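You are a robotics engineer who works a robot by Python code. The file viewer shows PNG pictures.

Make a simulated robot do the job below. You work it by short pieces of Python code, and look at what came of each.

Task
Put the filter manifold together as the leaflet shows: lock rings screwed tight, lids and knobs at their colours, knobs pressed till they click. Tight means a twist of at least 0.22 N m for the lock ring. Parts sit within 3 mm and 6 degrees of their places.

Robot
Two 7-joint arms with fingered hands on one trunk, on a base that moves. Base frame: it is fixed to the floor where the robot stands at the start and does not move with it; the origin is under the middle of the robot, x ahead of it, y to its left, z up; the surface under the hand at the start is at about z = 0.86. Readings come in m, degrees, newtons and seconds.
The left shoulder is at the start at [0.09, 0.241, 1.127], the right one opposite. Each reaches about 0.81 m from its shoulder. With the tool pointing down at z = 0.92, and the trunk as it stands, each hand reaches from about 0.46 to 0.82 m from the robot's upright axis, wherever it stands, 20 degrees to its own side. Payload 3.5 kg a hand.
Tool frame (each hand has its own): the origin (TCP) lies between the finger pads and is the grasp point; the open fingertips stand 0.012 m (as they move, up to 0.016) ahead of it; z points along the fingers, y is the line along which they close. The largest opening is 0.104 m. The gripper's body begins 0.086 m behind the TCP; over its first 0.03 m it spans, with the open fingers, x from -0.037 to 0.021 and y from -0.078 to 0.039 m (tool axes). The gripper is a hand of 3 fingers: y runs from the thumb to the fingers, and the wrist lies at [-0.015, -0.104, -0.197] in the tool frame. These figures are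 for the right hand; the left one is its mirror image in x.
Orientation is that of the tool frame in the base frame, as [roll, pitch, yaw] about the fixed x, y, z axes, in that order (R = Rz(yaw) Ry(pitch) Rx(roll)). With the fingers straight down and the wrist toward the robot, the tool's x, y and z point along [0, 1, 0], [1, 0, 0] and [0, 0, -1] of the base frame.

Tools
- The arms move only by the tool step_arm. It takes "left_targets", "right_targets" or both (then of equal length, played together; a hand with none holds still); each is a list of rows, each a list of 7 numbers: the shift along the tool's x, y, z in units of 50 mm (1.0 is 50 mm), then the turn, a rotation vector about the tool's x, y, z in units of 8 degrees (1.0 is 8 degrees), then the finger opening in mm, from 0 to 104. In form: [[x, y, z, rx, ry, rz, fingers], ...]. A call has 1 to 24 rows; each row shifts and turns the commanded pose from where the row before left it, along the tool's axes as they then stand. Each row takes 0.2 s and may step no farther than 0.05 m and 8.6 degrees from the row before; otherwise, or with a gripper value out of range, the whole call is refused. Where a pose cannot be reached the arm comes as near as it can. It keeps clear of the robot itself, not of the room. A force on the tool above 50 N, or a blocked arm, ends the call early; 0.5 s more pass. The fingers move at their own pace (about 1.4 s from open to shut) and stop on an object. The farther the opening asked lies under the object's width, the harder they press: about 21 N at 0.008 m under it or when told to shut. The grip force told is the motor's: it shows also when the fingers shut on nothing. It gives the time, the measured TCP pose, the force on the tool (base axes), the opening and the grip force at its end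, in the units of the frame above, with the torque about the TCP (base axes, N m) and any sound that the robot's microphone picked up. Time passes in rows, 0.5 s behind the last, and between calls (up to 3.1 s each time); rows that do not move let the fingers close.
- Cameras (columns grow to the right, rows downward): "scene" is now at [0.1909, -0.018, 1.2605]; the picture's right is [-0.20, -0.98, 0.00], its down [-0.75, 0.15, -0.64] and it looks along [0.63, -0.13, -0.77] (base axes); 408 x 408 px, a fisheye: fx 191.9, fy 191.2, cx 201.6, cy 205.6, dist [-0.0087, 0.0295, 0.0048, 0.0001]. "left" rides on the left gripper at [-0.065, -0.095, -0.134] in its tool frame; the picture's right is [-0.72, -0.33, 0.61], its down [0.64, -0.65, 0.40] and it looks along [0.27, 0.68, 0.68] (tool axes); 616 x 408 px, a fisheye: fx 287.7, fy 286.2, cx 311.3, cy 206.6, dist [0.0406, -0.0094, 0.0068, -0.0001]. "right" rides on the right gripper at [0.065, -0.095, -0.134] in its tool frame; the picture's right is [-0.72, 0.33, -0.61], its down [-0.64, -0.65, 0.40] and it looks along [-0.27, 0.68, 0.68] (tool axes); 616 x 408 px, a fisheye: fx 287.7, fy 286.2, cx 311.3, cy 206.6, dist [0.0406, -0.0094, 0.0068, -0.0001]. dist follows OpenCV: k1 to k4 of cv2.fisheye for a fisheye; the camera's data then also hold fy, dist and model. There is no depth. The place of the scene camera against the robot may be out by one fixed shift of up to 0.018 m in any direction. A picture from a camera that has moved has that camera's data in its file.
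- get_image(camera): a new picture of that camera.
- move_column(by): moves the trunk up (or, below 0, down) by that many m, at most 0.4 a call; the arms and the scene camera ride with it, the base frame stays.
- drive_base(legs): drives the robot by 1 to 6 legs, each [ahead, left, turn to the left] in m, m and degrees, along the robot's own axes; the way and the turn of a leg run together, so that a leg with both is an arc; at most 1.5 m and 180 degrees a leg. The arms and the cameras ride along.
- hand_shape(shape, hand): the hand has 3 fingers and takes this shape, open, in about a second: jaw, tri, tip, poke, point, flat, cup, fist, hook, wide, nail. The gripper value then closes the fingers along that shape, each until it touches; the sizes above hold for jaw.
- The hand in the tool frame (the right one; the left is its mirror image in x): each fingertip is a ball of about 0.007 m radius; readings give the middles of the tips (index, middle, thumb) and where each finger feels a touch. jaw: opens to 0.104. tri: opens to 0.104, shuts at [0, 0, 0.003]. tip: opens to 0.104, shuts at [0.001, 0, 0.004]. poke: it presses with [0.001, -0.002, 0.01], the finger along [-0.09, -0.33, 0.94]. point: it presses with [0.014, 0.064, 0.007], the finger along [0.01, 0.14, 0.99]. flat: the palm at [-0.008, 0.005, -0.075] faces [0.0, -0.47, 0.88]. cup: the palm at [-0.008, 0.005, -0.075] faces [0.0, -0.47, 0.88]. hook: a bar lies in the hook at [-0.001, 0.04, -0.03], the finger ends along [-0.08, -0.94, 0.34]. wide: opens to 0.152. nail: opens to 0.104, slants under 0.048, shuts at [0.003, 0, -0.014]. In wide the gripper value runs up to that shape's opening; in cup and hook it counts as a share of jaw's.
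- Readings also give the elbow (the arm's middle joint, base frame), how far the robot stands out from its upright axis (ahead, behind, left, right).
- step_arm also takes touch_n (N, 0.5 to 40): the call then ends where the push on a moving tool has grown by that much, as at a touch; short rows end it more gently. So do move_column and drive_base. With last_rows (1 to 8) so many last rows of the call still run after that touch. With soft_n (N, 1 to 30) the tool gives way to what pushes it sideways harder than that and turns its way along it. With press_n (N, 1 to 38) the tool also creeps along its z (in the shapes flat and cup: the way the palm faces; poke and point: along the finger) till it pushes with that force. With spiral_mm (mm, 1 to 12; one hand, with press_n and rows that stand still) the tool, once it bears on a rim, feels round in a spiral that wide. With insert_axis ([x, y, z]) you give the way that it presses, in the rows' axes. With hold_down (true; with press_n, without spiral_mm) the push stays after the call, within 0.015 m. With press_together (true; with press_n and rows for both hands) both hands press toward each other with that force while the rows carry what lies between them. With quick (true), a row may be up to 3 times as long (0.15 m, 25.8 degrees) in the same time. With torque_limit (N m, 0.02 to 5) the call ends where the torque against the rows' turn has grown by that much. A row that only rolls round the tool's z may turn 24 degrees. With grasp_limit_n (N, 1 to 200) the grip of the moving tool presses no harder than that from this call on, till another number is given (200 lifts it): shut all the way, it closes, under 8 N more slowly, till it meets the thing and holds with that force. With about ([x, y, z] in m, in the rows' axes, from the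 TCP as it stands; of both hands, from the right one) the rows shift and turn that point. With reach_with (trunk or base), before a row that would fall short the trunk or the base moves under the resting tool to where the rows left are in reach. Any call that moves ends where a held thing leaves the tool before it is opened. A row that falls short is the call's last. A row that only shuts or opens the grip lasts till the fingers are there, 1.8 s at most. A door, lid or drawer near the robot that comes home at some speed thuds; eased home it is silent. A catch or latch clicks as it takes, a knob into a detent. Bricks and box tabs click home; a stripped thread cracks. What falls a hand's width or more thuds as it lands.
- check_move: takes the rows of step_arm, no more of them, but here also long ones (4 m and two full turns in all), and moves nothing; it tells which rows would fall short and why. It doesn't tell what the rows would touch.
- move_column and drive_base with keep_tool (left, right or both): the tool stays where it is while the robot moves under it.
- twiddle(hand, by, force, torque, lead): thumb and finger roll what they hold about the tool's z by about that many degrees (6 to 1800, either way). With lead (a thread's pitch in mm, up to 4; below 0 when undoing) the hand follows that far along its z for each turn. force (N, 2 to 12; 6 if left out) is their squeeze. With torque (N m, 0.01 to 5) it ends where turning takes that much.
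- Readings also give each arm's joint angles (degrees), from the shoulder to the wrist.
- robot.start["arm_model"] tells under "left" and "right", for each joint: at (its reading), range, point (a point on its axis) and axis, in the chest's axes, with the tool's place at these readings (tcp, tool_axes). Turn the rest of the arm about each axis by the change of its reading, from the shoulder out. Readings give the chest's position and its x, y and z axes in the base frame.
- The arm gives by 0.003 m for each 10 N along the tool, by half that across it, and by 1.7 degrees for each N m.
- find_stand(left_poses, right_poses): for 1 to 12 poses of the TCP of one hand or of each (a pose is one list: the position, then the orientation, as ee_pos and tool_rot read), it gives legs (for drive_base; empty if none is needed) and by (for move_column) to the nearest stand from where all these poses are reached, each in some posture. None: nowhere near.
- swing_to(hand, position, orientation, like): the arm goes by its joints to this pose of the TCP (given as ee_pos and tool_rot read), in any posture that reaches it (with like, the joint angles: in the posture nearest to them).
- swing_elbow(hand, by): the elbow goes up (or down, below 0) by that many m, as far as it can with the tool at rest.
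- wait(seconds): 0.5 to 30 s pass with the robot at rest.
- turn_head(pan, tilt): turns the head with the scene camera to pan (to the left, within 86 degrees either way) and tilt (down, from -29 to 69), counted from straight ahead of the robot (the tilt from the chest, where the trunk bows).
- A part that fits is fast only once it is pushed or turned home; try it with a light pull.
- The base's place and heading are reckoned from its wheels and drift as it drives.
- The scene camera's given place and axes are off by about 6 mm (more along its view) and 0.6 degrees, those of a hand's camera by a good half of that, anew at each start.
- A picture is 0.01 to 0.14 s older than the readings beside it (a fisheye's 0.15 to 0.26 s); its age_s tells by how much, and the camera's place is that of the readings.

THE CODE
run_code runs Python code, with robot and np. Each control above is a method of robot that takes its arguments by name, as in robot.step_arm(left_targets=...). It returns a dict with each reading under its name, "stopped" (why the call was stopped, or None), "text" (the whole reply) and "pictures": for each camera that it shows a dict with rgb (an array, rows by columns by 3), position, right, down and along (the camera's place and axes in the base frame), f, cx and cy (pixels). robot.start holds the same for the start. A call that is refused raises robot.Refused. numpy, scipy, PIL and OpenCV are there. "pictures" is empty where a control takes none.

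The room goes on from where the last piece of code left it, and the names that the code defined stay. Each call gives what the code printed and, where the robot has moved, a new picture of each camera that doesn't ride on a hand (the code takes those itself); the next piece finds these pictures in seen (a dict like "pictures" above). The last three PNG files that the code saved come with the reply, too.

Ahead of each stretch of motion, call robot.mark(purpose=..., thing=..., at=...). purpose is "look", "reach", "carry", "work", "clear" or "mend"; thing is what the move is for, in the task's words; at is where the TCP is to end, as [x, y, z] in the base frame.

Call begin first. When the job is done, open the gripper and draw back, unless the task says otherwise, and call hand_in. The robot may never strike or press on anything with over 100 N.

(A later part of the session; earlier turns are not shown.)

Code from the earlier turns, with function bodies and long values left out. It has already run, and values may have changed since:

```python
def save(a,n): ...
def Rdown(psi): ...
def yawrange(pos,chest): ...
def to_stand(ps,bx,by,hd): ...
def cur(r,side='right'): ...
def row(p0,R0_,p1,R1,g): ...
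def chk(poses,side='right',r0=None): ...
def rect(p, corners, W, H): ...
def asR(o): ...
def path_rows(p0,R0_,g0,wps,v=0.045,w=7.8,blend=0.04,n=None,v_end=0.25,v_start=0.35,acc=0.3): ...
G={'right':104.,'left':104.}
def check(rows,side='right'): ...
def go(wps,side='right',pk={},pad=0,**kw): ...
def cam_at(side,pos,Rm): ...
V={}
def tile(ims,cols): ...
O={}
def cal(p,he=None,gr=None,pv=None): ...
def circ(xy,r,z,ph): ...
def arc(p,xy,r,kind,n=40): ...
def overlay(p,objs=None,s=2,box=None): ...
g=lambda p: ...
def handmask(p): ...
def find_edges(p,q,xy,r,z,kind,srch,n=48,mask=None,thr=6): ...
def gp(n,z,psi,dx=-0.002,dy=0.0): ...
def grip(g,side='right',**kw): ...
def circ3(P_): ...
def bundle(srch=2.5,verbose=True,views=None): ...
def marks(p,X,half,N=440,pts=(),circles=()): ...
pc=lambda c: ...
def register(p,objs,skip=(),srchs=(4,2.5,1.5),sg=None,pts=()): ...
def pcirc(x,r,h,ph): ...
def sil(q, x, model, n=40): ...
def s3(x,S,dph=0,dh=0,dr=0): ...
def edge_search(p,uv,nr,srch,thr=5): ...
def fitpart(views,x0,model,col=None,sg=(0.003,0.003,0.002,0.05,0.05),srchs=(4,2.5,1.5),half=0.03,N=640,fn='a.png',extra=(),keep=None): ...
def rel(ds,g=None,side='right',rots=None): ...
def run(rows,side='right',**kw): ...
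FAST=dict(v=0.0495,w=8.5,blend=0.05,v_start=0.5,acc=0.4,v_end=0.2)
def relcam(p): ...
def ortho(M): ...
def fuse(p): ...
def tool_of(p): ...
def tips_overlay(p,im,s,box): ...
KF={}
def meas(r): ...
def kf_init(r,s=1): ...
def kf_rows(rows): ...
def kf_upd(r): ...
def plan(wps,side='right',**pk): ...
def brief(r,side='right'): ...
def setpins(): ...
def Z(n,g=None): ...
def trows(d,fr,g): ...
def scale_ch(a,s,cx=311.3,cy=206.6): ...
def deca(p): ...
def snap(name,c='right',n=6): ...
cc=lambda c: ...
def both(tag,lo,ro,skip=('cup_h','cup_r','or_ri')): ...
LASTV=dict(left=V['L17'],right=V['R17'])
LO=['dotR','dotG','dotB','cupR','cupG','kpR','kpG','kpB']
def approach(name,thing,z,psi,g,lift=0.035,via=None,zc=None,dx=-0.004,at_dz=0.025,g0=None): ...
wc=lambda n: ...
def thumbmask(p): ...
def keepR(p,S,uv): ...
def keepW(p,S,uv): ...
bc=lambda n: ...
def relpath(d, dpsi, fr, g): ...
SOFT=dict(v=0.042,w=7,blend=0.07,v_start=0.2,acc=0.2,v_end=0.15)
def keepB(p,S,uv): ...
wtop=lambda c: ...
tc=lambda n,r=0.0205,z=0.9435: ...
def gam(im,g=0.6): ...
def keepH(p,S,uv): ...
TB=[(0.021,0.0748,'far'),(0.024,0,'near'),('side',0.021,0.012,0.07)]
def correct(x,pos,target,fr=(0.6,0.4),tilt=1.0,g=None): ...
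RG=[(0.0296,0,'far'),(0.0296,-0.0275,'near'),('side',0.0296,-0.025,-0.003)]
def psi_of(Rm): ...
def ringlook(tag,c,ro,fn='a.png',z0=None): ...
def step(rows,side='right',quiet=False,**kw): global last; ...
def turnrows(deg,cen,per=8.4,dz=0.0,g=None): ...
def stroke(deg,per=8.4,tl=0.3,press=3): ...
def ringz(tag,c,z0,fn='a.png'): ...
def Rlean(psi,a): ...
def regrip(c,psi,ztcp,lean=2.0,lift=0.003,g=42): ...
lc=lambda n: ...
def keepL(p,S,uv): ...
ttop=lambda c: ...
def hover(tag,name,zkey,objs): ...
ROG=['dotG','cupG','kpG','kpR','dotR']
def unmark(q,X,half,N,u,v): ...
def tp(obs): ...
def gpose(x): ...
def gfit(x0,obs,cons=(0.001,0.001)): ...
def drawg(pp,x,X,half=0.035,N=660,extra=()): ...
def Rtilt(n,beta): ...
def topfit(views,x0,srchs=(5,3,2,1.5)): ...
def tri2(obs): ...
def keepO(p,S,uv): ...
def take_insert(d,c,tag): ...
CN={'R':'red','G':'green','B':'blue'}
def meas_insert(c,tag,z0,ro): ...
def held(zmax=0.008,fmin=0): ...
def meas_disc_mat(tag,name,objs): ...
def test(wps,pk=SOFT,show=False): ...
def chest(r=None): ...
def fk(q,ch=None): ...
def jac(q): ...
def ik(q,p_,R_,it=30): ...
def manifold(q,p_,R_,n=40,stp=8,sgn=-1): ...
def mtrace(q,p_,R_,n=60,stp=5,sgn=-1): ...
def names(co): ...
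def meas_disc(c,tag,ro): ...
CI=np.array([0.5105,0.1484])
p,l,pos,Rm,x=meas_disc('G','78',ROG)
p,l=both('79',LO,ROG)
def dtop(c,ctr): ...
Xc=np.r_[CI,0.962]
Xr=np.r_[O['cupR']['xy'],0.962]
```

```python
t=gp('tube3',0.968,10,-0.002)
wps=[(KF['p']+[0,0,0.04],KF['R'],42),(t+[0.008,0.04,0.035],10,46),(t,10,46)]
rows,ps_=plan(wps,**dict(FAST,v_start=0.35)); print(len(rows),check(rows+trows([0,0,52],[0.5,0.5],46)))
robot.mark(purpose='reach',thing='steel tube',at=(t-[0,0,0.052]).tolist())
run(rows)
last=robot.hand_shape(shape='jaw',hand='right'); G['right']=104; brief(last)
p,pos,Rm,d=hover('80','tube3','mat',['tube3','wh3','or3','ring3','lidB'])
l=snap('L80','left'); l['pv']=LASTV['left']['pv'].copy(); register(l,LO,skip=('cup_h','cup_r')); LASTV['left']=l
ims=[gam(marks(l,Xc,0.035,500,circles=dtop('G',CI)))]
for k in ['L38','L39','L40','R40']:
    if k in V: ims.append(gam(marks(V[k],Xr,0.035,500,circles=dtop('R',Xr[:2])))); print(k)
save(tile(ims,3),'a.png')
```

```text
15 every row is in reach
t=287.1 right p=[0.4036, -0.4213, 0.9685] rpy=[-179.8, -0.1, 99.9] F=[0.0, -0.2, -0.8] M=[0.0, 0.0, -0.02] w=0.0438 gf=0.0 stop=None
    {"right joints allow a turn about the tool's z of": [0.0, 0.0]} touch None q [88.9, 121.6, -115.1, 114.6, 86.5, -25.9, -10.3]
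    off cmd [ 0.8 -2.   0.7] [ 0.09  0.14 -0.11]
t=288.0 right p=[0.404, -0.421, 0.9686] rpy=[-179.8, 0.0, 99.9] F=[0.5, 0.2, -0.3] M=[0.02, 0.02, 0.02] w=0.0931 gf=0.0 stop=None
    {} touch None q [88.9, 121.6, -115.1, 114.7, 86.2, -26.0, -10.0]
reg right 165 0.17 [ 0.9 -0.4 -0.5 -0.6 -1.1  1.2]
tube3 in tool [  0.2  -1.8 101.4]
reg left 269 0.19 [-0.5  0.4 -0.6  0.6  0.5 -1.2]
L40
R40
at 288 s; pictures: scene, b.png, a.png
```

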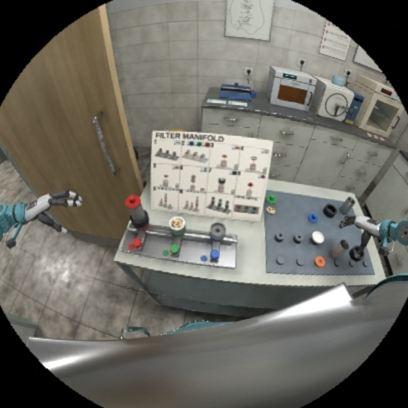

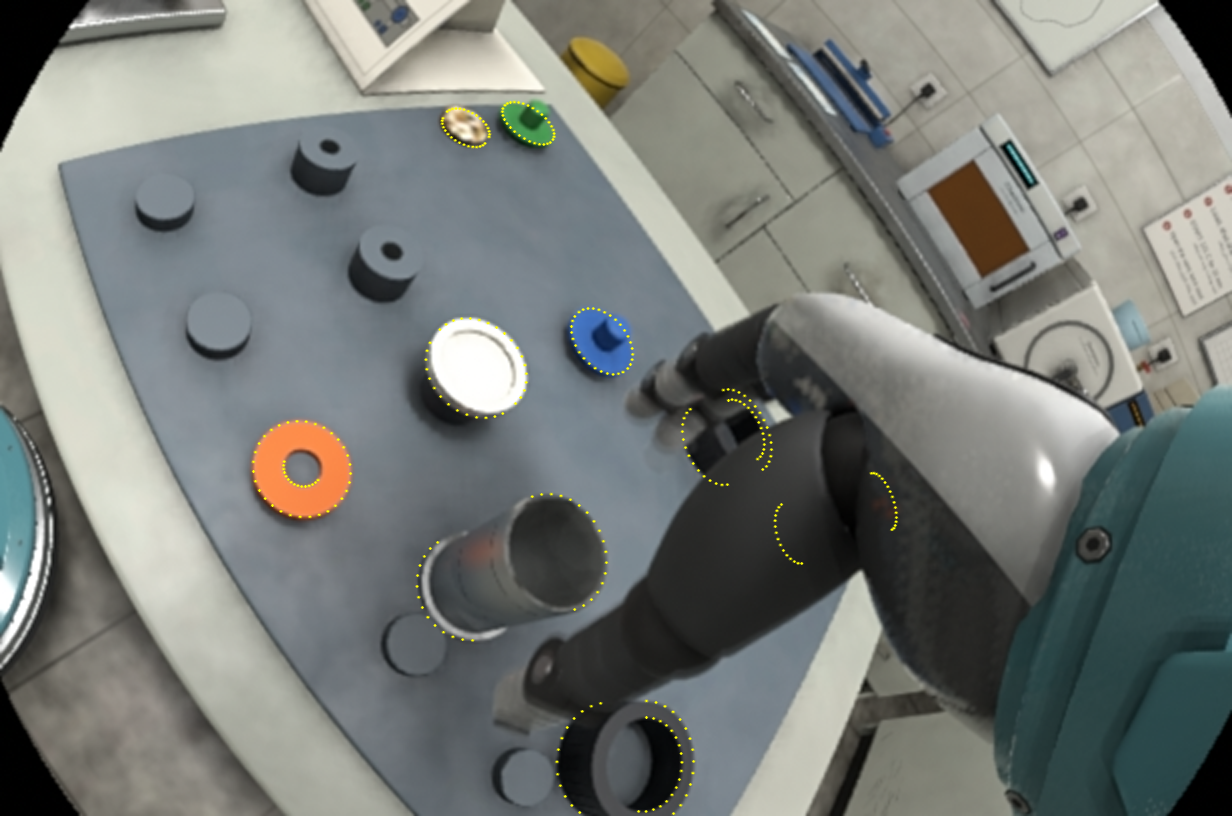

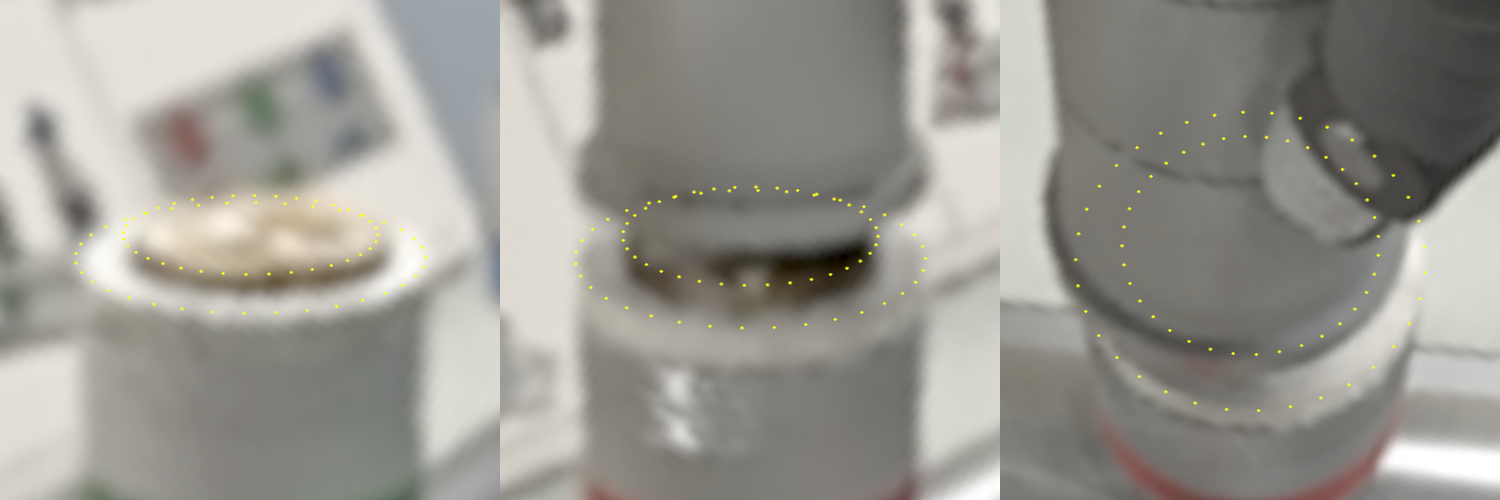

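```python
def take_tube(d,c,ztcp=1.026):
    dd=np.array([d[0]+2,d[1],d[2]-49]); pos=KF['p']
    robot.mark(purpose='reach',thing='steel tube',at=(pos+KF['R']@dd/1000).tolist())
    rows=trows(dd,[0.2,0.3,0.3,0.15,0.05],58); rows[0][6]=80; rows[1][6]=66
    run(rows+[[0,0,0,0,0,0,26]],grasp_limit_n=15)
    if not held(fmin=11): print('NOT HELD WELL'); return False
    return carry_tube(c,ztcp)
def carry_tube(c,ztcp=1.026):
    p0=KF['p']; tgt=gp('cup'+c,ztcp,35,-0.003,0)
    wps=[(p0+[0,0,0.115],KF['R'],26),(tgt+[0,-0.03,0.018],35,26),(tgt,35,26)]
    rows,ps_=plan(wps,**dict(SOFT,v=0.048,v_start=0.3,acc=0.25)); print(len(rows))
    for p_,R_ in ps_: print(p_.round(3),end='')
    print()
    robot.mark(purpose='carry',thing='steel tube to the %s station'%CN[c],at=(tgt-[0,0,0.015]).tolist())
    run(rows+Z(2,26)); return True
def meas_tube(c,tag,ro,zb=None):
    p,l=both(tag,LO,ro); pos,Rm=tool_of(p)
    x=fitpart([p,l],np.r_[pos+Rm@[-0.003,0,0.049],0,0],TB,None,sg=(0.003,0.003,0.002,0.05,0.05),half=0.06,extra=wtop(c),keep=keepR,srchs=(6,4,2.5,1.5),N=720)
    print('off cup',((x[:2]-O['cup'+c]['xy'])*1000).round(1),'in tool',(Rm.T@(x[:3]-pos)*1000).round(1)); return p,l,pos,Rm,x
if take_tube(d,'G'):
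    O['tube3']['gone']=True
    p,l,pos,Rm,x=meas_tube('G','81',ROG)
```

```text
t=291.0 right p=[0.4022, -0.4185, 0.915] rpy=[-179.8, 0.0, 99.9] F=[0.5, -0.4, 0.1] M=[0.02, 0.02, 0.02] w=0.0362 gf=14.7 stop=None
    {"right joints allow a turn about the tool's z of": [0.0, 0.0]} touch [[0.0045, 0.0202, 0.0045], [-0.0094, 0.0198, 0.004], [0.0002, -0.0213, 0.0028]] q [91.0, 116.2, -127.2, 109.7, 80.3, -15.8, -6.0]
    off cmd [ 0.4  0.2 -1. ] [-0.03  0.06 -0.14]
18
[ 0.402 -0.419  0.929][ 0.402 -0.419  0.954][ 0.402 -0.415  0.99 ][ 0.408 -0.387  1.024][ 0.417 -0.344  1.033][ 0.425 -0.299  1.034][ 0.434 -0.254  1.035][ 0.443 -0.21   1.036][ 0.452 -0.165  1.037][ 0.461 -0.12   1.038][ 0.47  -0.076  1.039][ 0.479 -0.031  1.04 ][0.487 0.014 1.041][0.496 0.058 1.042][0.504 0.099 1.042][0.508 0.128 1.037][0.509 0.144 1.03 ][0.509 0.15  1.026]
Traceback (most recent call last):
  File "code129", line 20, in <module>
    if take_tube(d,'G'):
       ~~~~~~~~~^^^^^^^
  File "code129", line 7, in take_tube
    return carry_tube(c,ztcp)
  File "code129", line 15, in carry_tube
    run(rows+Z(2,26)); return True
    ~~~^^^^^^^^^^^^^^
  File "code32", line 4, in run
    if 'every row' not in c: raise Exception(c)
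                             ^^^^^^^^^^^^^^^^^^
Exception: right hand would fall short: row 9 (row 9: joint 4 at its end (1 is at the shoulder); short by 0.024 m and 1.0 degrees; another posture of the arm reaches the last pose; with reach_with the robot looks for a place from which the rows are in reach)
at 291 s; pictures: scene
```

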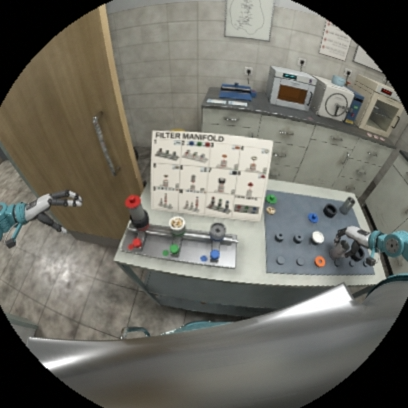

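```python
def carry_tube(c,ztcp=1.026,via=None):
    p0=KF['p']; tgt=gp('cup'+c,ztcp,35,-0.003,0)
    wps=[(p0+[0.005,0,0.10],KF['R'],26)]+(via or [])+[(tgt+[0,-0.03,0.018],35,26),(tgt,35,26)]
    rows,ps_=plan(wps,**dict(SOFT,v=0.048,v_start=0.3,acc=0.25)); print(len(rows))
    for p_,R_ in ps_: print(p_.round(3),end='')
    print()
    robot.mark(purpose='carry',thing='steel tube to the %s station'%CN[c],at=(tgt-[0,0,0.015]).tolist())
    run(rows+Z(2,26)); return True
carry_tube('G',via=[(np.array([0.495,-0.24,1.03]),20,26)])
O['tube3']['gone']=True
p,l,pos,Rm,x=meas_tube('G','81',ROG)
```

```text
18
[ 0.402 -0.419  0.929][ 0.404 -0.419  0.954][ 0.409 -0.412  0.989][ 0.425 -0.381  1.016][ 0.445 -0.341  1.022][ 0.465 -0.3    1.025][ 0.482 -0.258  1.028][ 0.493 -0.214  1.031][ 0.498 -0.169  1.033][ 0.499 -0.124  1.035][ 0.501 -0.078  1.036][ 0.503 -0.033  1.038][0.504 0.012 1.04 ][0.506 0.058 1.042][0.508 0.099 1.041][0.508 0.128 1.037][0.509 0.144 1.03 ][0.509 0.15  1.026]
t=295.3 right p=[0.5051, 0.1512, 1.0265] rpy=[179.9, 0.1, 125.1] F=[0.18, 0.32, -1.43] M=[0.0, 0.02, -0.02] w=0.0331 gf=15.4 stop=None
    {"right joints allow a turn about the tool's z of": [130.0, -190.0]} touch [[0.0038, 0.0188, 0.0038], [-0.0106, 0.02, 0.0036], [0.0, -0.0208, 0.0024]] q [89.3, 22.7, -99.6, 111.3, 46.0, -67.6, 74.5]
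    off cmd [-3.3 -0.1  0.8] [-0.03 -0.1   0.07]
reg left 272 0.21 [-0.5  0.5 -0.6  1.  -0.  -1.6]
reg right 151 0.2 [ 0.5  0.4  0.1  0.1 -0.1 -0.1]
fit [0.5076 0.1479 0.9759] tilt [0.8 1.2] sd [0.2 0.2 0.2] [0.2 0.3] [47, 89]
off cup [-2.6  0.4] in tool [-4.  -0.8 50.1]
at 295 s; pictures: scene, a.png
```

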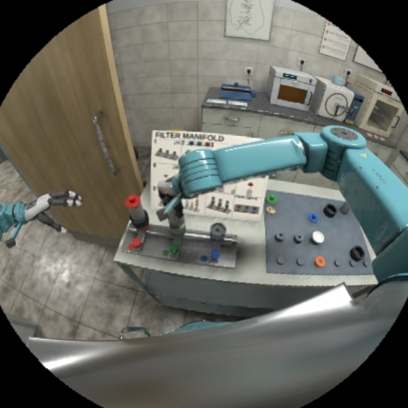

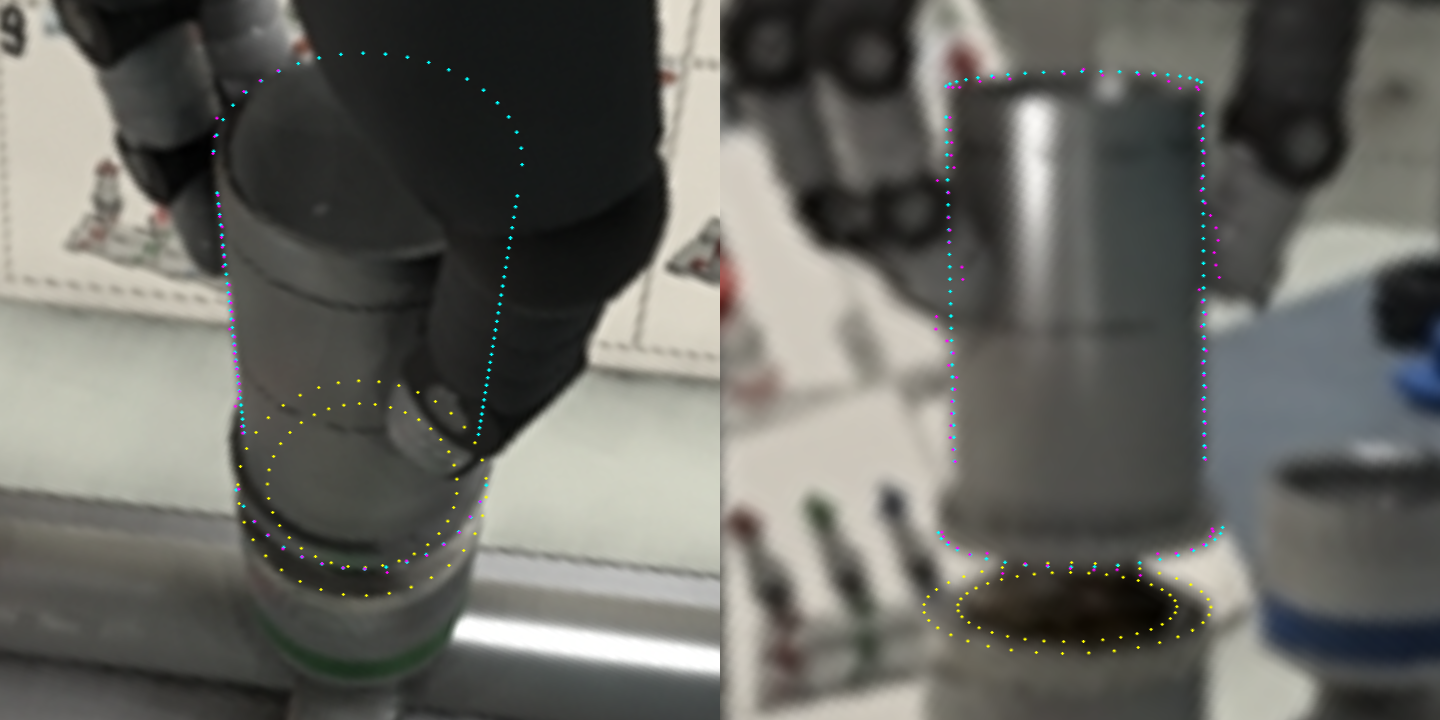

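```python
CT=np.array([0.5099,0.1481])
robot.mark(purpose='carry',thing='steel tube onto the green station',at=(pos+np.r_[CT,0.9615]-x[:3]).tolist())
step(correct(x,pos,np.r_[CT,0.9678])+Z(2,26))
p,l,pos,Rm,x=meas_tube('G','82',ROG); print('off target',((x[:2]-CT)*1000).round(1))
```

```text
t=296.3 right p=[0.5075, 0.1511, 1.0174] rpy=[179.6, 1.3, 125.1] F=[0.29, -0.23, -0.94] M=[0.02, -0.03, 0.03] w=0.0331 gf=15.2 stop=None
    {"right joints allow a turn about the tool's z of": [130.0, -160.0]} touch [[0.0041, 0.0183, 0.0042], [-0.0096, 0.0198, 0.0045], [0.0003, -0.0207, 0.0027]] q [89.1, 21.7, -101.3, 110.5, 44.1, -67.4, 75.4]
    off cmd [-0.5  0.2 -0.4] [-0.02  0.14 -0.01]
reg left 271 0.2 [-0.7  0.3 -0.6  0.9  0.4 -0.9]
reg right 157 0.21 [ 0.3  0.   0.5 -0.2  0.1 -0.2]
fit [0.5118 0.1471 0.9674] tilt [0.1 0.2] sd [0.2 0.2 0.2] [0.2 0.4] [46, 86]
off cup [ 1.6 -0.4] in tool [-4.2 -0.5 51. ]
off target [ 1.9 -1. ]
at 296 s; pictures: scene, a.png
```

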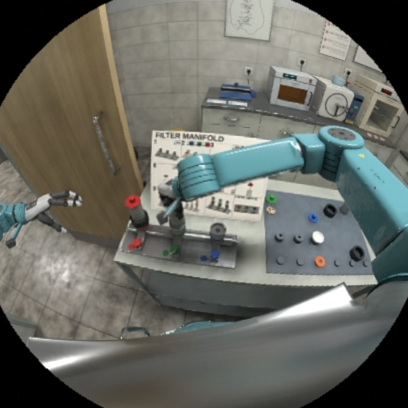

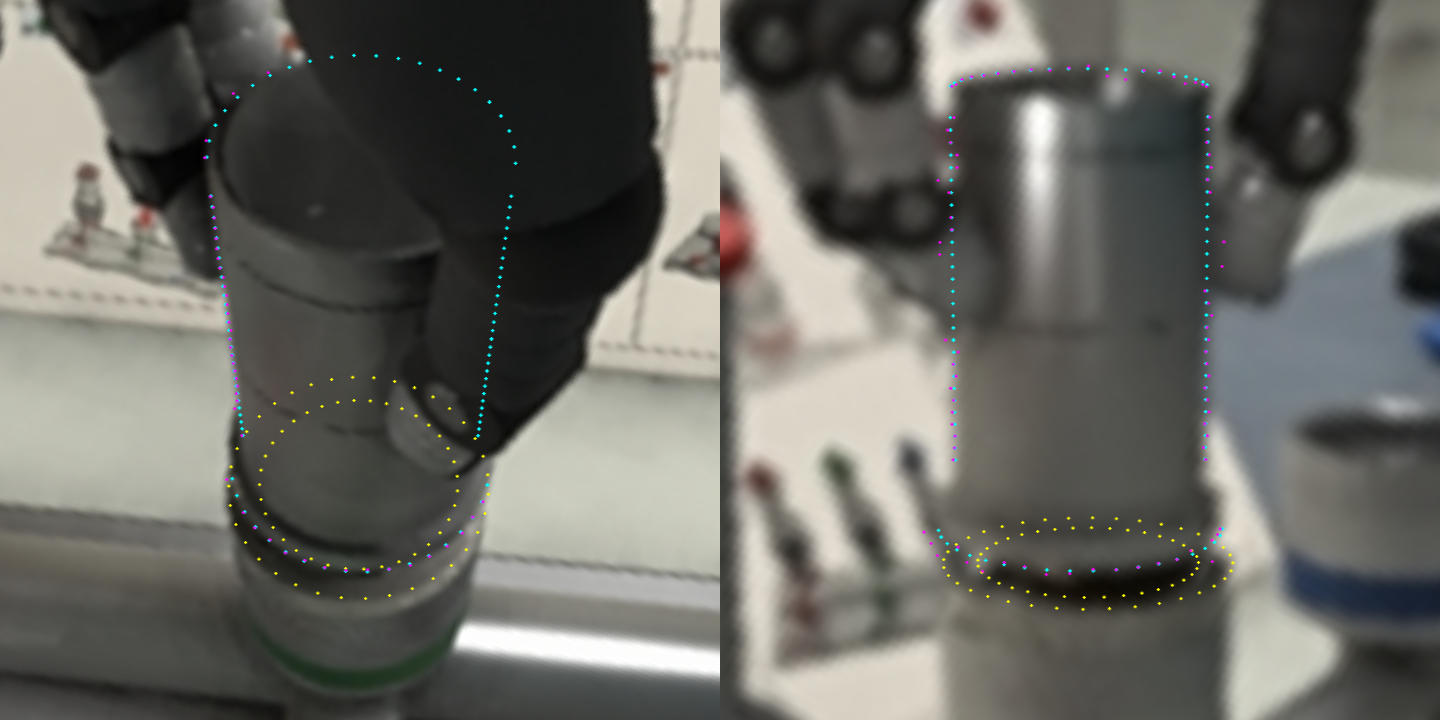

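```python
step(rel([[-0.0017,0.0009,-0.0005],[0,0,-0.0015],[0,0,-0.002],[0,0,-0.002],[0,0,-0.002]],26)+Z(2,26),touch_n=3.5)
p,l,pos,Rm,x=meas_tube('G','83',ROG); print('off target',((x[:2]-CT)*1000).round(1))
```

```text
t=297.9 right p=[0.5079, 0.1523, 1.0119] rpy=[179.6, 1.3, 125.1] F=[-0.24, -0.04, 1.29] M=[-0.02, -0.01, 0.0] w=0.0334 gf=15.4 stop=None
    {"right joints allow a turn about the tool's z of": [130.0, -160.0]} touch [[0.0046, 0.0191, 0.0036], [-0.0101, 0.0203, 0.0037], [0.0004, -0.0208, 0.0025]] q [88.2, 21.2, -101.5, 109.8, 43.2, -67.2, 75.6]
    off cmd [1.2 0.9 1.8] [-0.01  0.15 -0.03]
reg left 273 0.2 [-0.6  0.5 -0.5  0.8  0.3 -1.3]
reg right 151 0.19 [-0.3  0.5 -0.1  0.3  1.1 -0. ]
fit [0.5104 0.1491 0.9609] tilt [-0.2  0.1] sd [0.3 0.2 0.3] [0.2 0.4] [47, 78]
off cup [0.1 1.6] in tool [-4.4 -0.9 50.6]
off target [0.5 1. ]
at 298 s; pictures: scene, a.png
```

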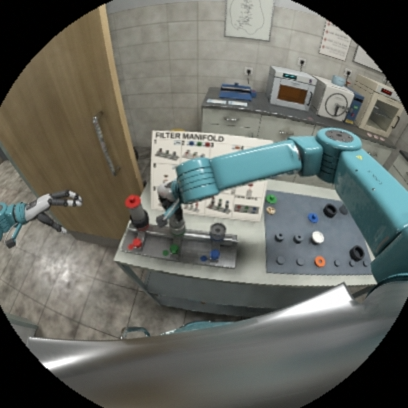

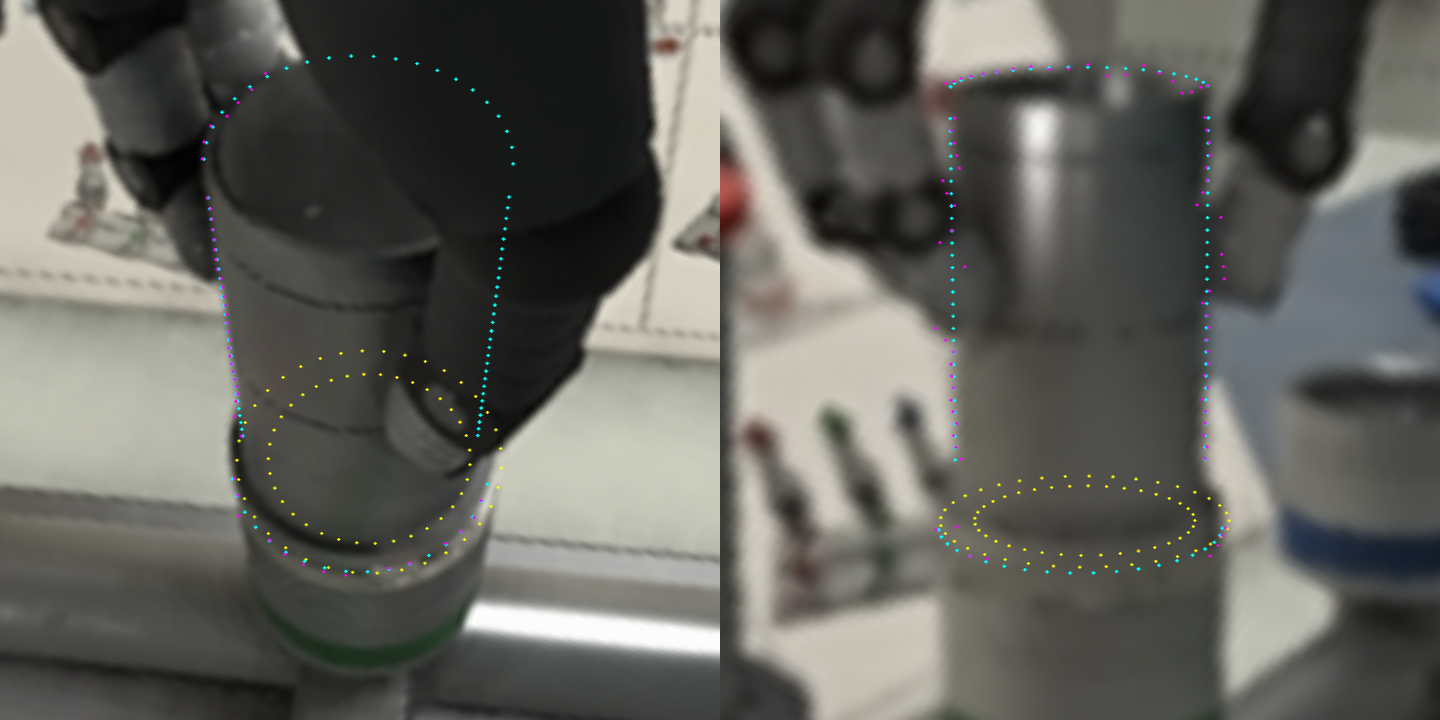

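```python
step(rel([[0,-0.0011,0.0002]],26)+Z(1,26)+[[0,0,0,0,0,0,62]])
robot.mark(purpose='clear',thing='steel tube',at=(KF['p']+[0,0,0.075]).tolist())
p,l=both('84',LO,ROG); pos,Rm=tool_of(p)
x=fitpart([p,l],np.r_[O['cupG']['xy'],0.9612,0,0],TB,None,sg=(0.003,0.003,0.002,0.05,0.05),half=0.06,extra=wtop('G'),keep=keepR,srchs=(4,2.5,1.5),N=720)
print('off cup',((x[:2]-O['cupG']['xy'])*1000).round(1))
for nm,psi_ in [('ring3',0),('ring3',15),('ring2',0),('ring2',20)]:
    t=gp(nm,0.925,psi_,-0.0015)
    wps=[(KF['p']+[0,0,0.075],KF['R'],62),(np.array([0.51,-0.15,1.05]),20,70),(t+[0.01,0.04,0.05],psi_,76),(t,psi_,76)]
    rows,ps_=plan(wps,**dict(FAST,v_start=0.35)); print(nm,psi_,len(rows),check(rows+trows([0,0,32],[1],76)))
```

```text
t=299.7 right p=[0.5071, 0.1514, 1.0102] rpy=[179.6, 1.3, 125.1] F=[0.18, 0.19, 0.6] M=[-0.05, -0.02, 0.0] w=0.0626 gf=0.1 stop=None
    {"right joints allow a turn about the tool's z of": [130.0, -160.0]} touch None q [88.1, 21.5, -101.6, 110.0, 43.0, -67.1, 75.7]
    off cmd [0.7 0.7 0. ] [ 0.01  0.15 -0.06]
reg left 273 0.2 [-0.5  0.5 -0.6  0.8  0.  -1.4]
reg right 153 0.16 [ 0.  -0.5  0.3 -0.4  0.3 -0.3]
fit [0.51   0.1485 0.9611] tilt [0.1 0.3] sd [0.3 0.2 0.2] [0.3 0.4] [48, 85]
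off cup [-0.2  1. ]
ring3 0 18 every row is in reach
ring3 15 18 every row is in reach
ring2 0 18 every row is in reach
ring2 20 18 every row is in reach
at 300 s; pictures: scene, a.png
```

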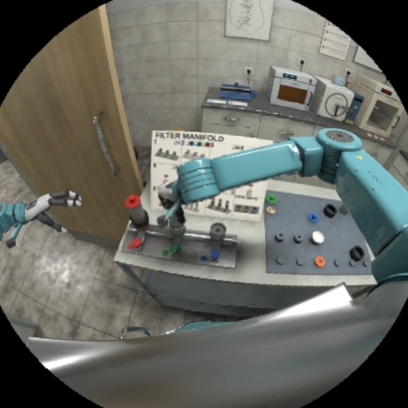

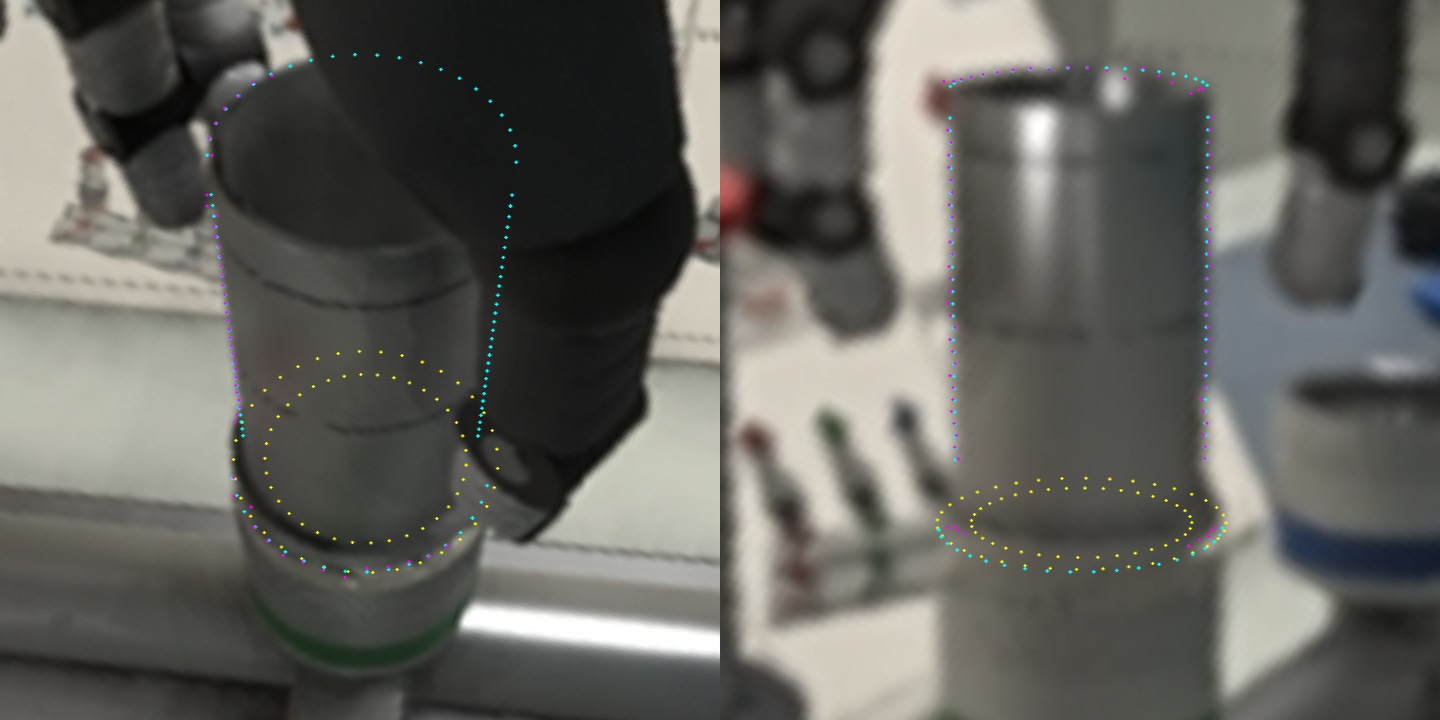

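```python
t=gp('ring2',0.925,5,-0.0015)
wps=[(KF['p']+[0,0,0.075],KF['R'],62),(np.array([0.52,-0.15,1.05]),20,70),(t+[-0.01,0.035,0.05],5,76),(t,5,76)]
rows,ps_=plan(wps,**dict(FAST,v_start=0.35,blend=0.04))
for p_,R_ in ps_: print(p_.round(3),end='')
print()
robot.mark(purpose='reach',thing='lock ring',at=(t-[0,0,0.0325]).tolist())
run(rows+Z(2,76))
p,pos,Rm,d=hover('85','ring2','ring_z',['ring2','lidB','wh3','lidG','br1','or3'])
l=snap('L85','left'); l['pv']=LASTV['left']['pv'].copy(); register(l,LO,skip=('cup_h','cup_r')); LASTV['left']=l
x=fitpart([l],np.r_[0.51,0.1485,0.9612,0,0],TB,None,sg=(0.001,0.0005,0.002,0.005,0.05),half=0.06,extra=wtop('G'),srchs=(3,2,1.5),N=600)
```

```text
[0.507 0.151 1.027][0.507 0.149 1.061][0.508 0.111 1.081][0.51  0.065 1.075][0.512 0.019 1.07 ][ 0.514 -0.027  1.065][ 0.517 -0.073  1.059][ 0.519 -0.119  1.054][ 0.524 -0.164  1.046][ 0.534 -0.208  1.035][ 0.544 -0.252  1.025][ 0.555 -0.296  1.014][ 0.565 -0.34   1.003][ 0.575 -0.384  0.992][ 0.586 -0.428  0.98 ][ 0.595 -0.465  0.955][ 0.6   -0.481  0.933][ 0.601 -0.487  0.925]
t=303.8 right p=[0.6004, -0.4853, 0.9251] rpy=[179.8, 0.0, 95.2] F=[-0.01, 0.3, 0.24] M=[0.0, 0.02, -0.02] w=0.0771 gf=0.0 stop=None
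    {"right joints allow a turn about the tool's z of": [0.0, -30.0]} touch None q [71.6, 79.2, -103.3, 60.9, 131.0, -24.1, -38.2]
    off cmd [0.1 1.2 0. ] [-0.01 -0.18  0.17]
reg right 141 0.18 [ 0.5  0.  -0.2  0.7 -1.8 -0.4]
ring2 in tool [-3.5 -1.1 31.3]
reg left 266 0.18 [-0.7  0.3 -0.6  0.7  0.7 -0.9]
fit [0.5103 0.1485 0.9612] tilt [ 0.  -0.1] sd [0.4 0.5 0.3] [0.3 0.5] [85]
at 304 s; pictures: scene, b.png, a.png
```

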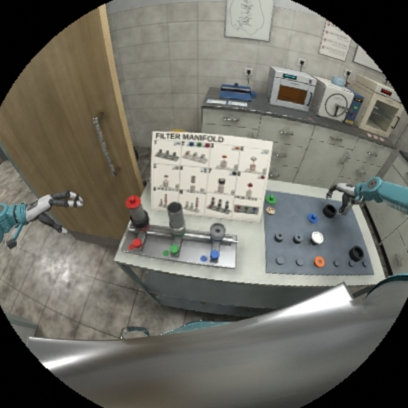

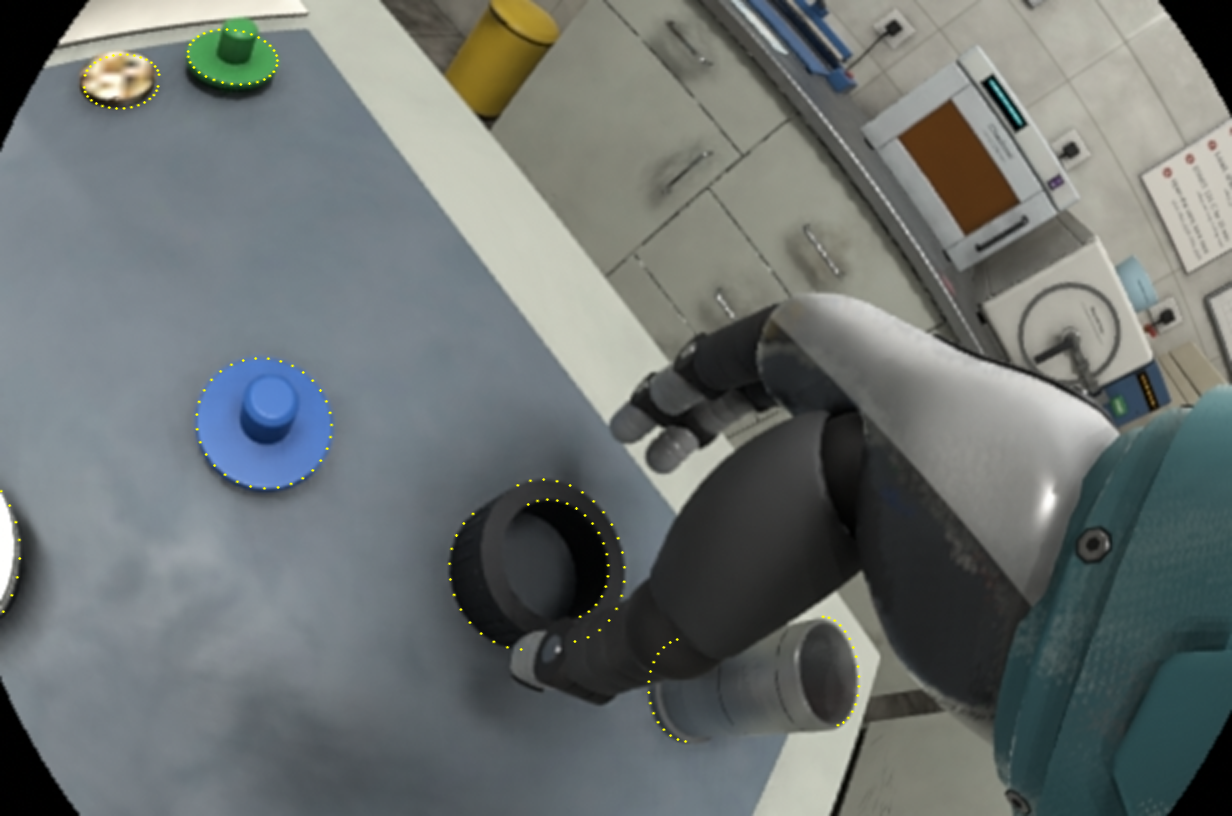

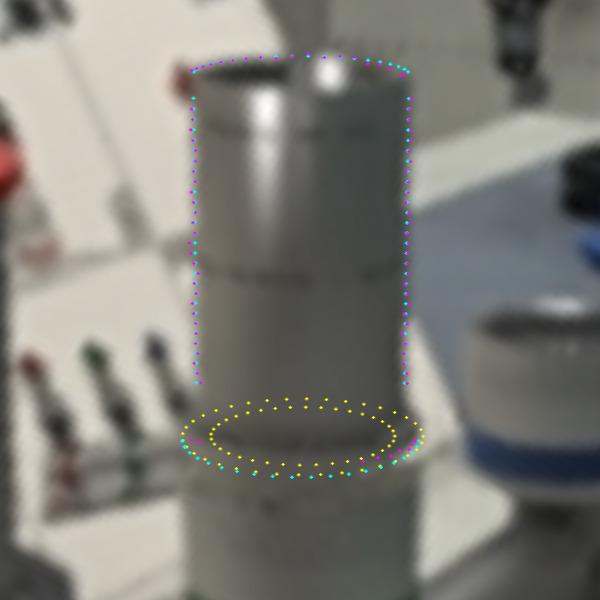

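```python
def take_ring(d):
    dd=np.array([d[0]+1.5,d[1],d[2]+1.5]); pos=KF['p']
    robot.mark(purpose='reach',thing='lock ring',at=(pos+KF['R']@dd/1000).tolist())
    run(trows(dd,[0.4,0.4,0.2],74)+[[0,0,0,0,0,0,42]],grasp_limit_n=18)
    return held(fmin=13)
print(take_ring(d))
def ring_path(c,psi,via,lift=0.10):
    p0=KF['p']; tgt=gp('cup'+c,1.074,psi,-0.002,0)
    wps=[(p0+[0,0,lift],KF['R'],42)]+via+[(tgt+[0,-0.03,0.014],psi,42),(tgt,psi,42)]
    rows,ps_=plan(wps,**dict(SOFT,v=0.049,w=8.3,v_start=0.35,acc=0.3)); return rows,ps_,tgt
for psi_ in (100,110,120):
    rows,ps_,tgt=ring_path('G',psi_,[(np.array([0.535,-0.2,1.06]),(5+psi_)*0.42,42)])
    print(psi_,len(rows),check(rows+trows([0,0,100],[0.5,0.5],42)))
    # long rows for the check only
    big=[]; pp_,RR_=KF['p'],KF['R']
    for p1,R1 in ps_[2::3]+[ps_[-1]]: big.append(row(pp_,RR_,p1,R1,42)); pp_,RR_=p1,R1
    print('   turn',robot.check_move(right_targets=big+[[0,0,2,0,0,0,42]]+[[0,0,0,0,0,(psi_+30)/8/7,42]]*7+[[0,0,0,0,0,-(psi_+30)/8/7,42]]*7)['text'].split('\n')[0][:250])
for p_,R_ in ps_: print(p_.round(3),end='')
```

```text
t=306.0 right p=[0.6002, -0.4883, 0.8932] rpy=[179.8, 0.0, 95.1] F=[-0.2, 0.1, -1.0] M=[0.02, -0.01, 0.03] w=0.0506 gf=17.5 stop=None
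    {"right joints allow a turn about the tool's z of": [0.0, -20.0]} touch [[0.0057, 0.0285, 0.004], [-0.0105, 0.0273, 0.0048], [0.0009, -0.0295, 0.0033]] q [62.3, 74.8, -98.1, 54.1, 141.9, -23.0, -49.0]
    off cmd [0.4 0.2 0.2] [ 0.   -0.12  0.14]
True
100 19 every row is in reach
   turn every row is in reach
110 20 every row is in reach
   turn every row is in reach
120 21 every row is in reach
   turn every row is in reach
[ 0.601 -0.488  0.909][ 0.601 -0.488  0.939][ 0.597 -0.473  0.98 ][ 0.591 -0.446  1.   ][ 0.582 -0.407  1.012][ 0.572 -0.362  1.022][ 0.562 -0.318  1.032][ 0.552 -0.274  1.043][ 0.542 -0.229  1.052][ 0.535 -0.187  1.06 ][ 0.531 -0.151  1.064][ 0.528 -0.114  1.068][ 0.525 -0.077  1.071][ 0.522 -0.04   1.074][ 0.519 -0.003  1.077][0.515 0.034 1.081][0.512 0.07  1.084][0.511 0.092 1.085][0.509 0.12  1.083][0.509 0.14  1.077][0.509 0.147 1.074]
at 306 s; pictures: scene
```

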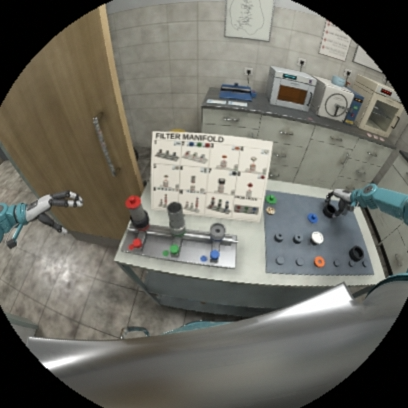

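```python
rows,ps_,tgt=ring_path('G',110,[(np.array([0.535,-0.2,1.06]),48,42)])
robot.mark(purpose='carry',thing='lock ring over the green tube',at=(tgt-[0,0,0.098]).tolist())
run(rows+Z(3,42)); O['ring2']['gone']=True
TC={'G':np.array([0.5102,0.1484])}
def meas_ring(c,tag,ro):
    p,l=both(tag,LO,ro); pos,Rm=tool_of(p)
    x=fitpart([p,l],np.r_[pos+Rm@[-0.002,0,-0.001],0,0],RG,None,sg=(0.003,0.003,0.002,0.05,0.05),half=0.055,extra=[(TC[c],0.021,1.0362)],keep=keepR,srchs=(6,4,2.5,1.5),N=720)
    ctr,r_=circ3([pos+Rm@t for t in last['right_fingertips']])
    print('off tube',((x[:2]-TC[c])*1000).round(1),'in tool',(Rm.T@(x[:3]-pos)*1000).round(1),'tips',((ctr-TC[c])*1000).round(1)); return p,l,pos,Rm,x
ROG2=['cupG','kpG','kpR','dotG','dotR','kpB','dotB','cupB']
p,l,pos,Rm,x=meas_ring('G','86',ROG2)
save(overlay(p,ROG2),'b.png')
```

```text
t=310.8 right p=[0.5111, 0.1482, 1.0737] rpy=[179.7, 0.2, -160.2] F=[0.62, -0.31, -0.76] M=[0.03, -0.01, 0.02] w=0.0498 gf=18.0 stop=None
    {"right joints allow a turn about the tool's z of": [210.0, -120.0]} touch [[0.005, 0.0278, 0.0034], [-0.0097, 0.0268, 0.0038], [0.0004, -0.0299, 0.0029]] q [92.3, 23.6, -93.2, 85.6, 114.8, -57.9, -46.3]
    off cmd [2.5 1.3 0.2] [ 0.3  -0.13 -0.19]
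reg left 271 0.18 [-0.5  0.4 -0.6  0.7  0.5 -1.1]
reg right 211 0.23 [ 0.2 -0.5  0.5  0.5  0.5  1.6]
fit [0.512  0.1475 1.0751] tilt [1.5 1. ] sd [0.1 0.2 0.2] [0.6 0.5] [35, 59]
off tube [ 1.8 -0.9] in tool [-1.1 -1.  -0.5] tips [ 2.6 -0.9]
at 311 s; pictures: scene, a.png, b.png
```

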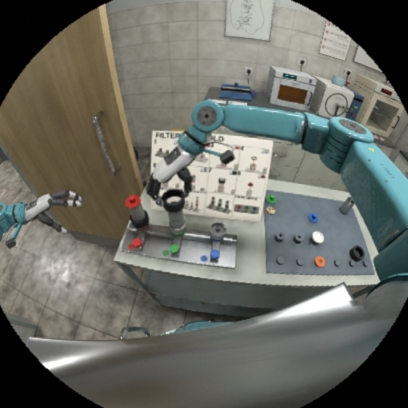

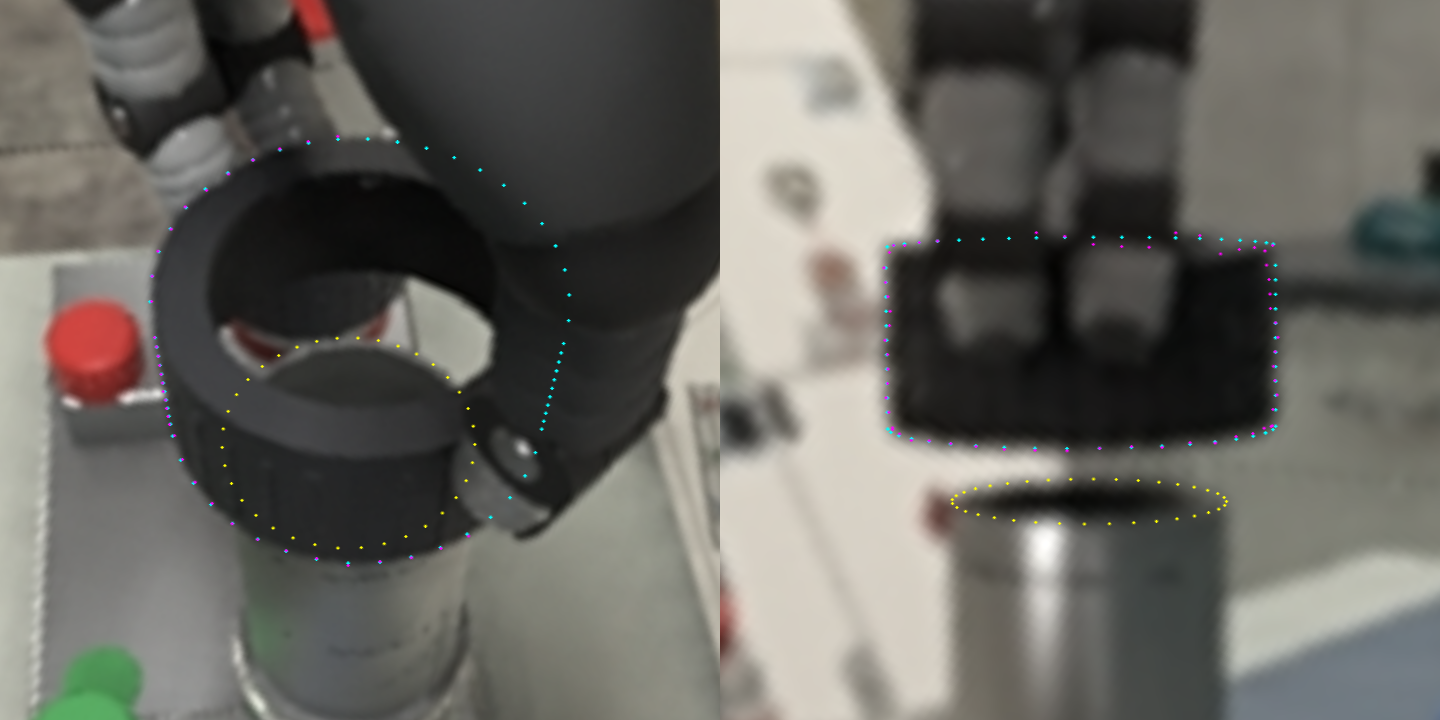

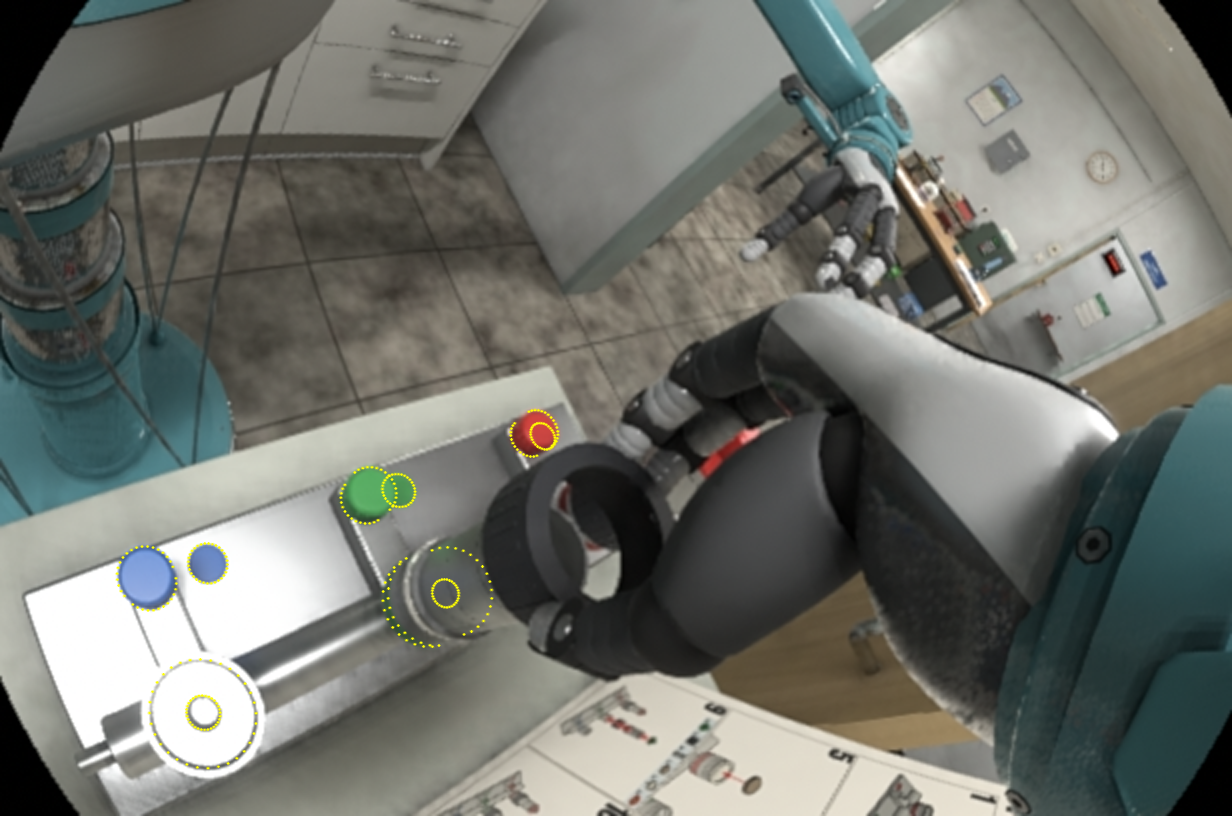

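```python
step(correct(x,pos,np.r_[TC['G'],1.0435],fr=(0.35,0.4,0.25),tilt=0.5)[:3]+Z(3,42))
p,l,pos,Rm,x=meas_ring('G','87',ROG2)
```

```text
t=312.1 right p=[0.5072, 0.1477, 1.0404] rpy=[-179.2, 0.2, -160.3] F=[0.13, -0.1, -0.53] M=[0.04, -0.04, 0.01] w=0.0498 gf=18.0 stop=None
    {"right joints allow a turn about the tool's z of": [210.0, -120.0]} touch [[0.0044, 0.0274, 0.0042], [-0.0102, 0.027, 0.0045], [-0.0002, -0.0298, 0.0029]] q [89.3, 22.9, -94.7, 85.5, 111.7, -55.6, -46.4]
    off cmd [-0.2  0.4 -1.3] [ 0.04 -0.02 -0.17]
reg left 271 0.18 [-0.6  0.3 -0.5  0.7  0.4 -1. ]
reg right 209 0.23 [ 0.2 -0.3  0.4  0.9  0.1  0.4]
fit [0.5088 0.1479 1.0422] tilt [-1.4  0.5] sd [0.2 0.2 0.2] [0.7 0.5] [34, 57]
off tube [-1.4 -0.5] in tool [-1.2 -0.8 -1. ] tips [-0.6 -0.9]
at 312 s; pictures: scene, a.png
```

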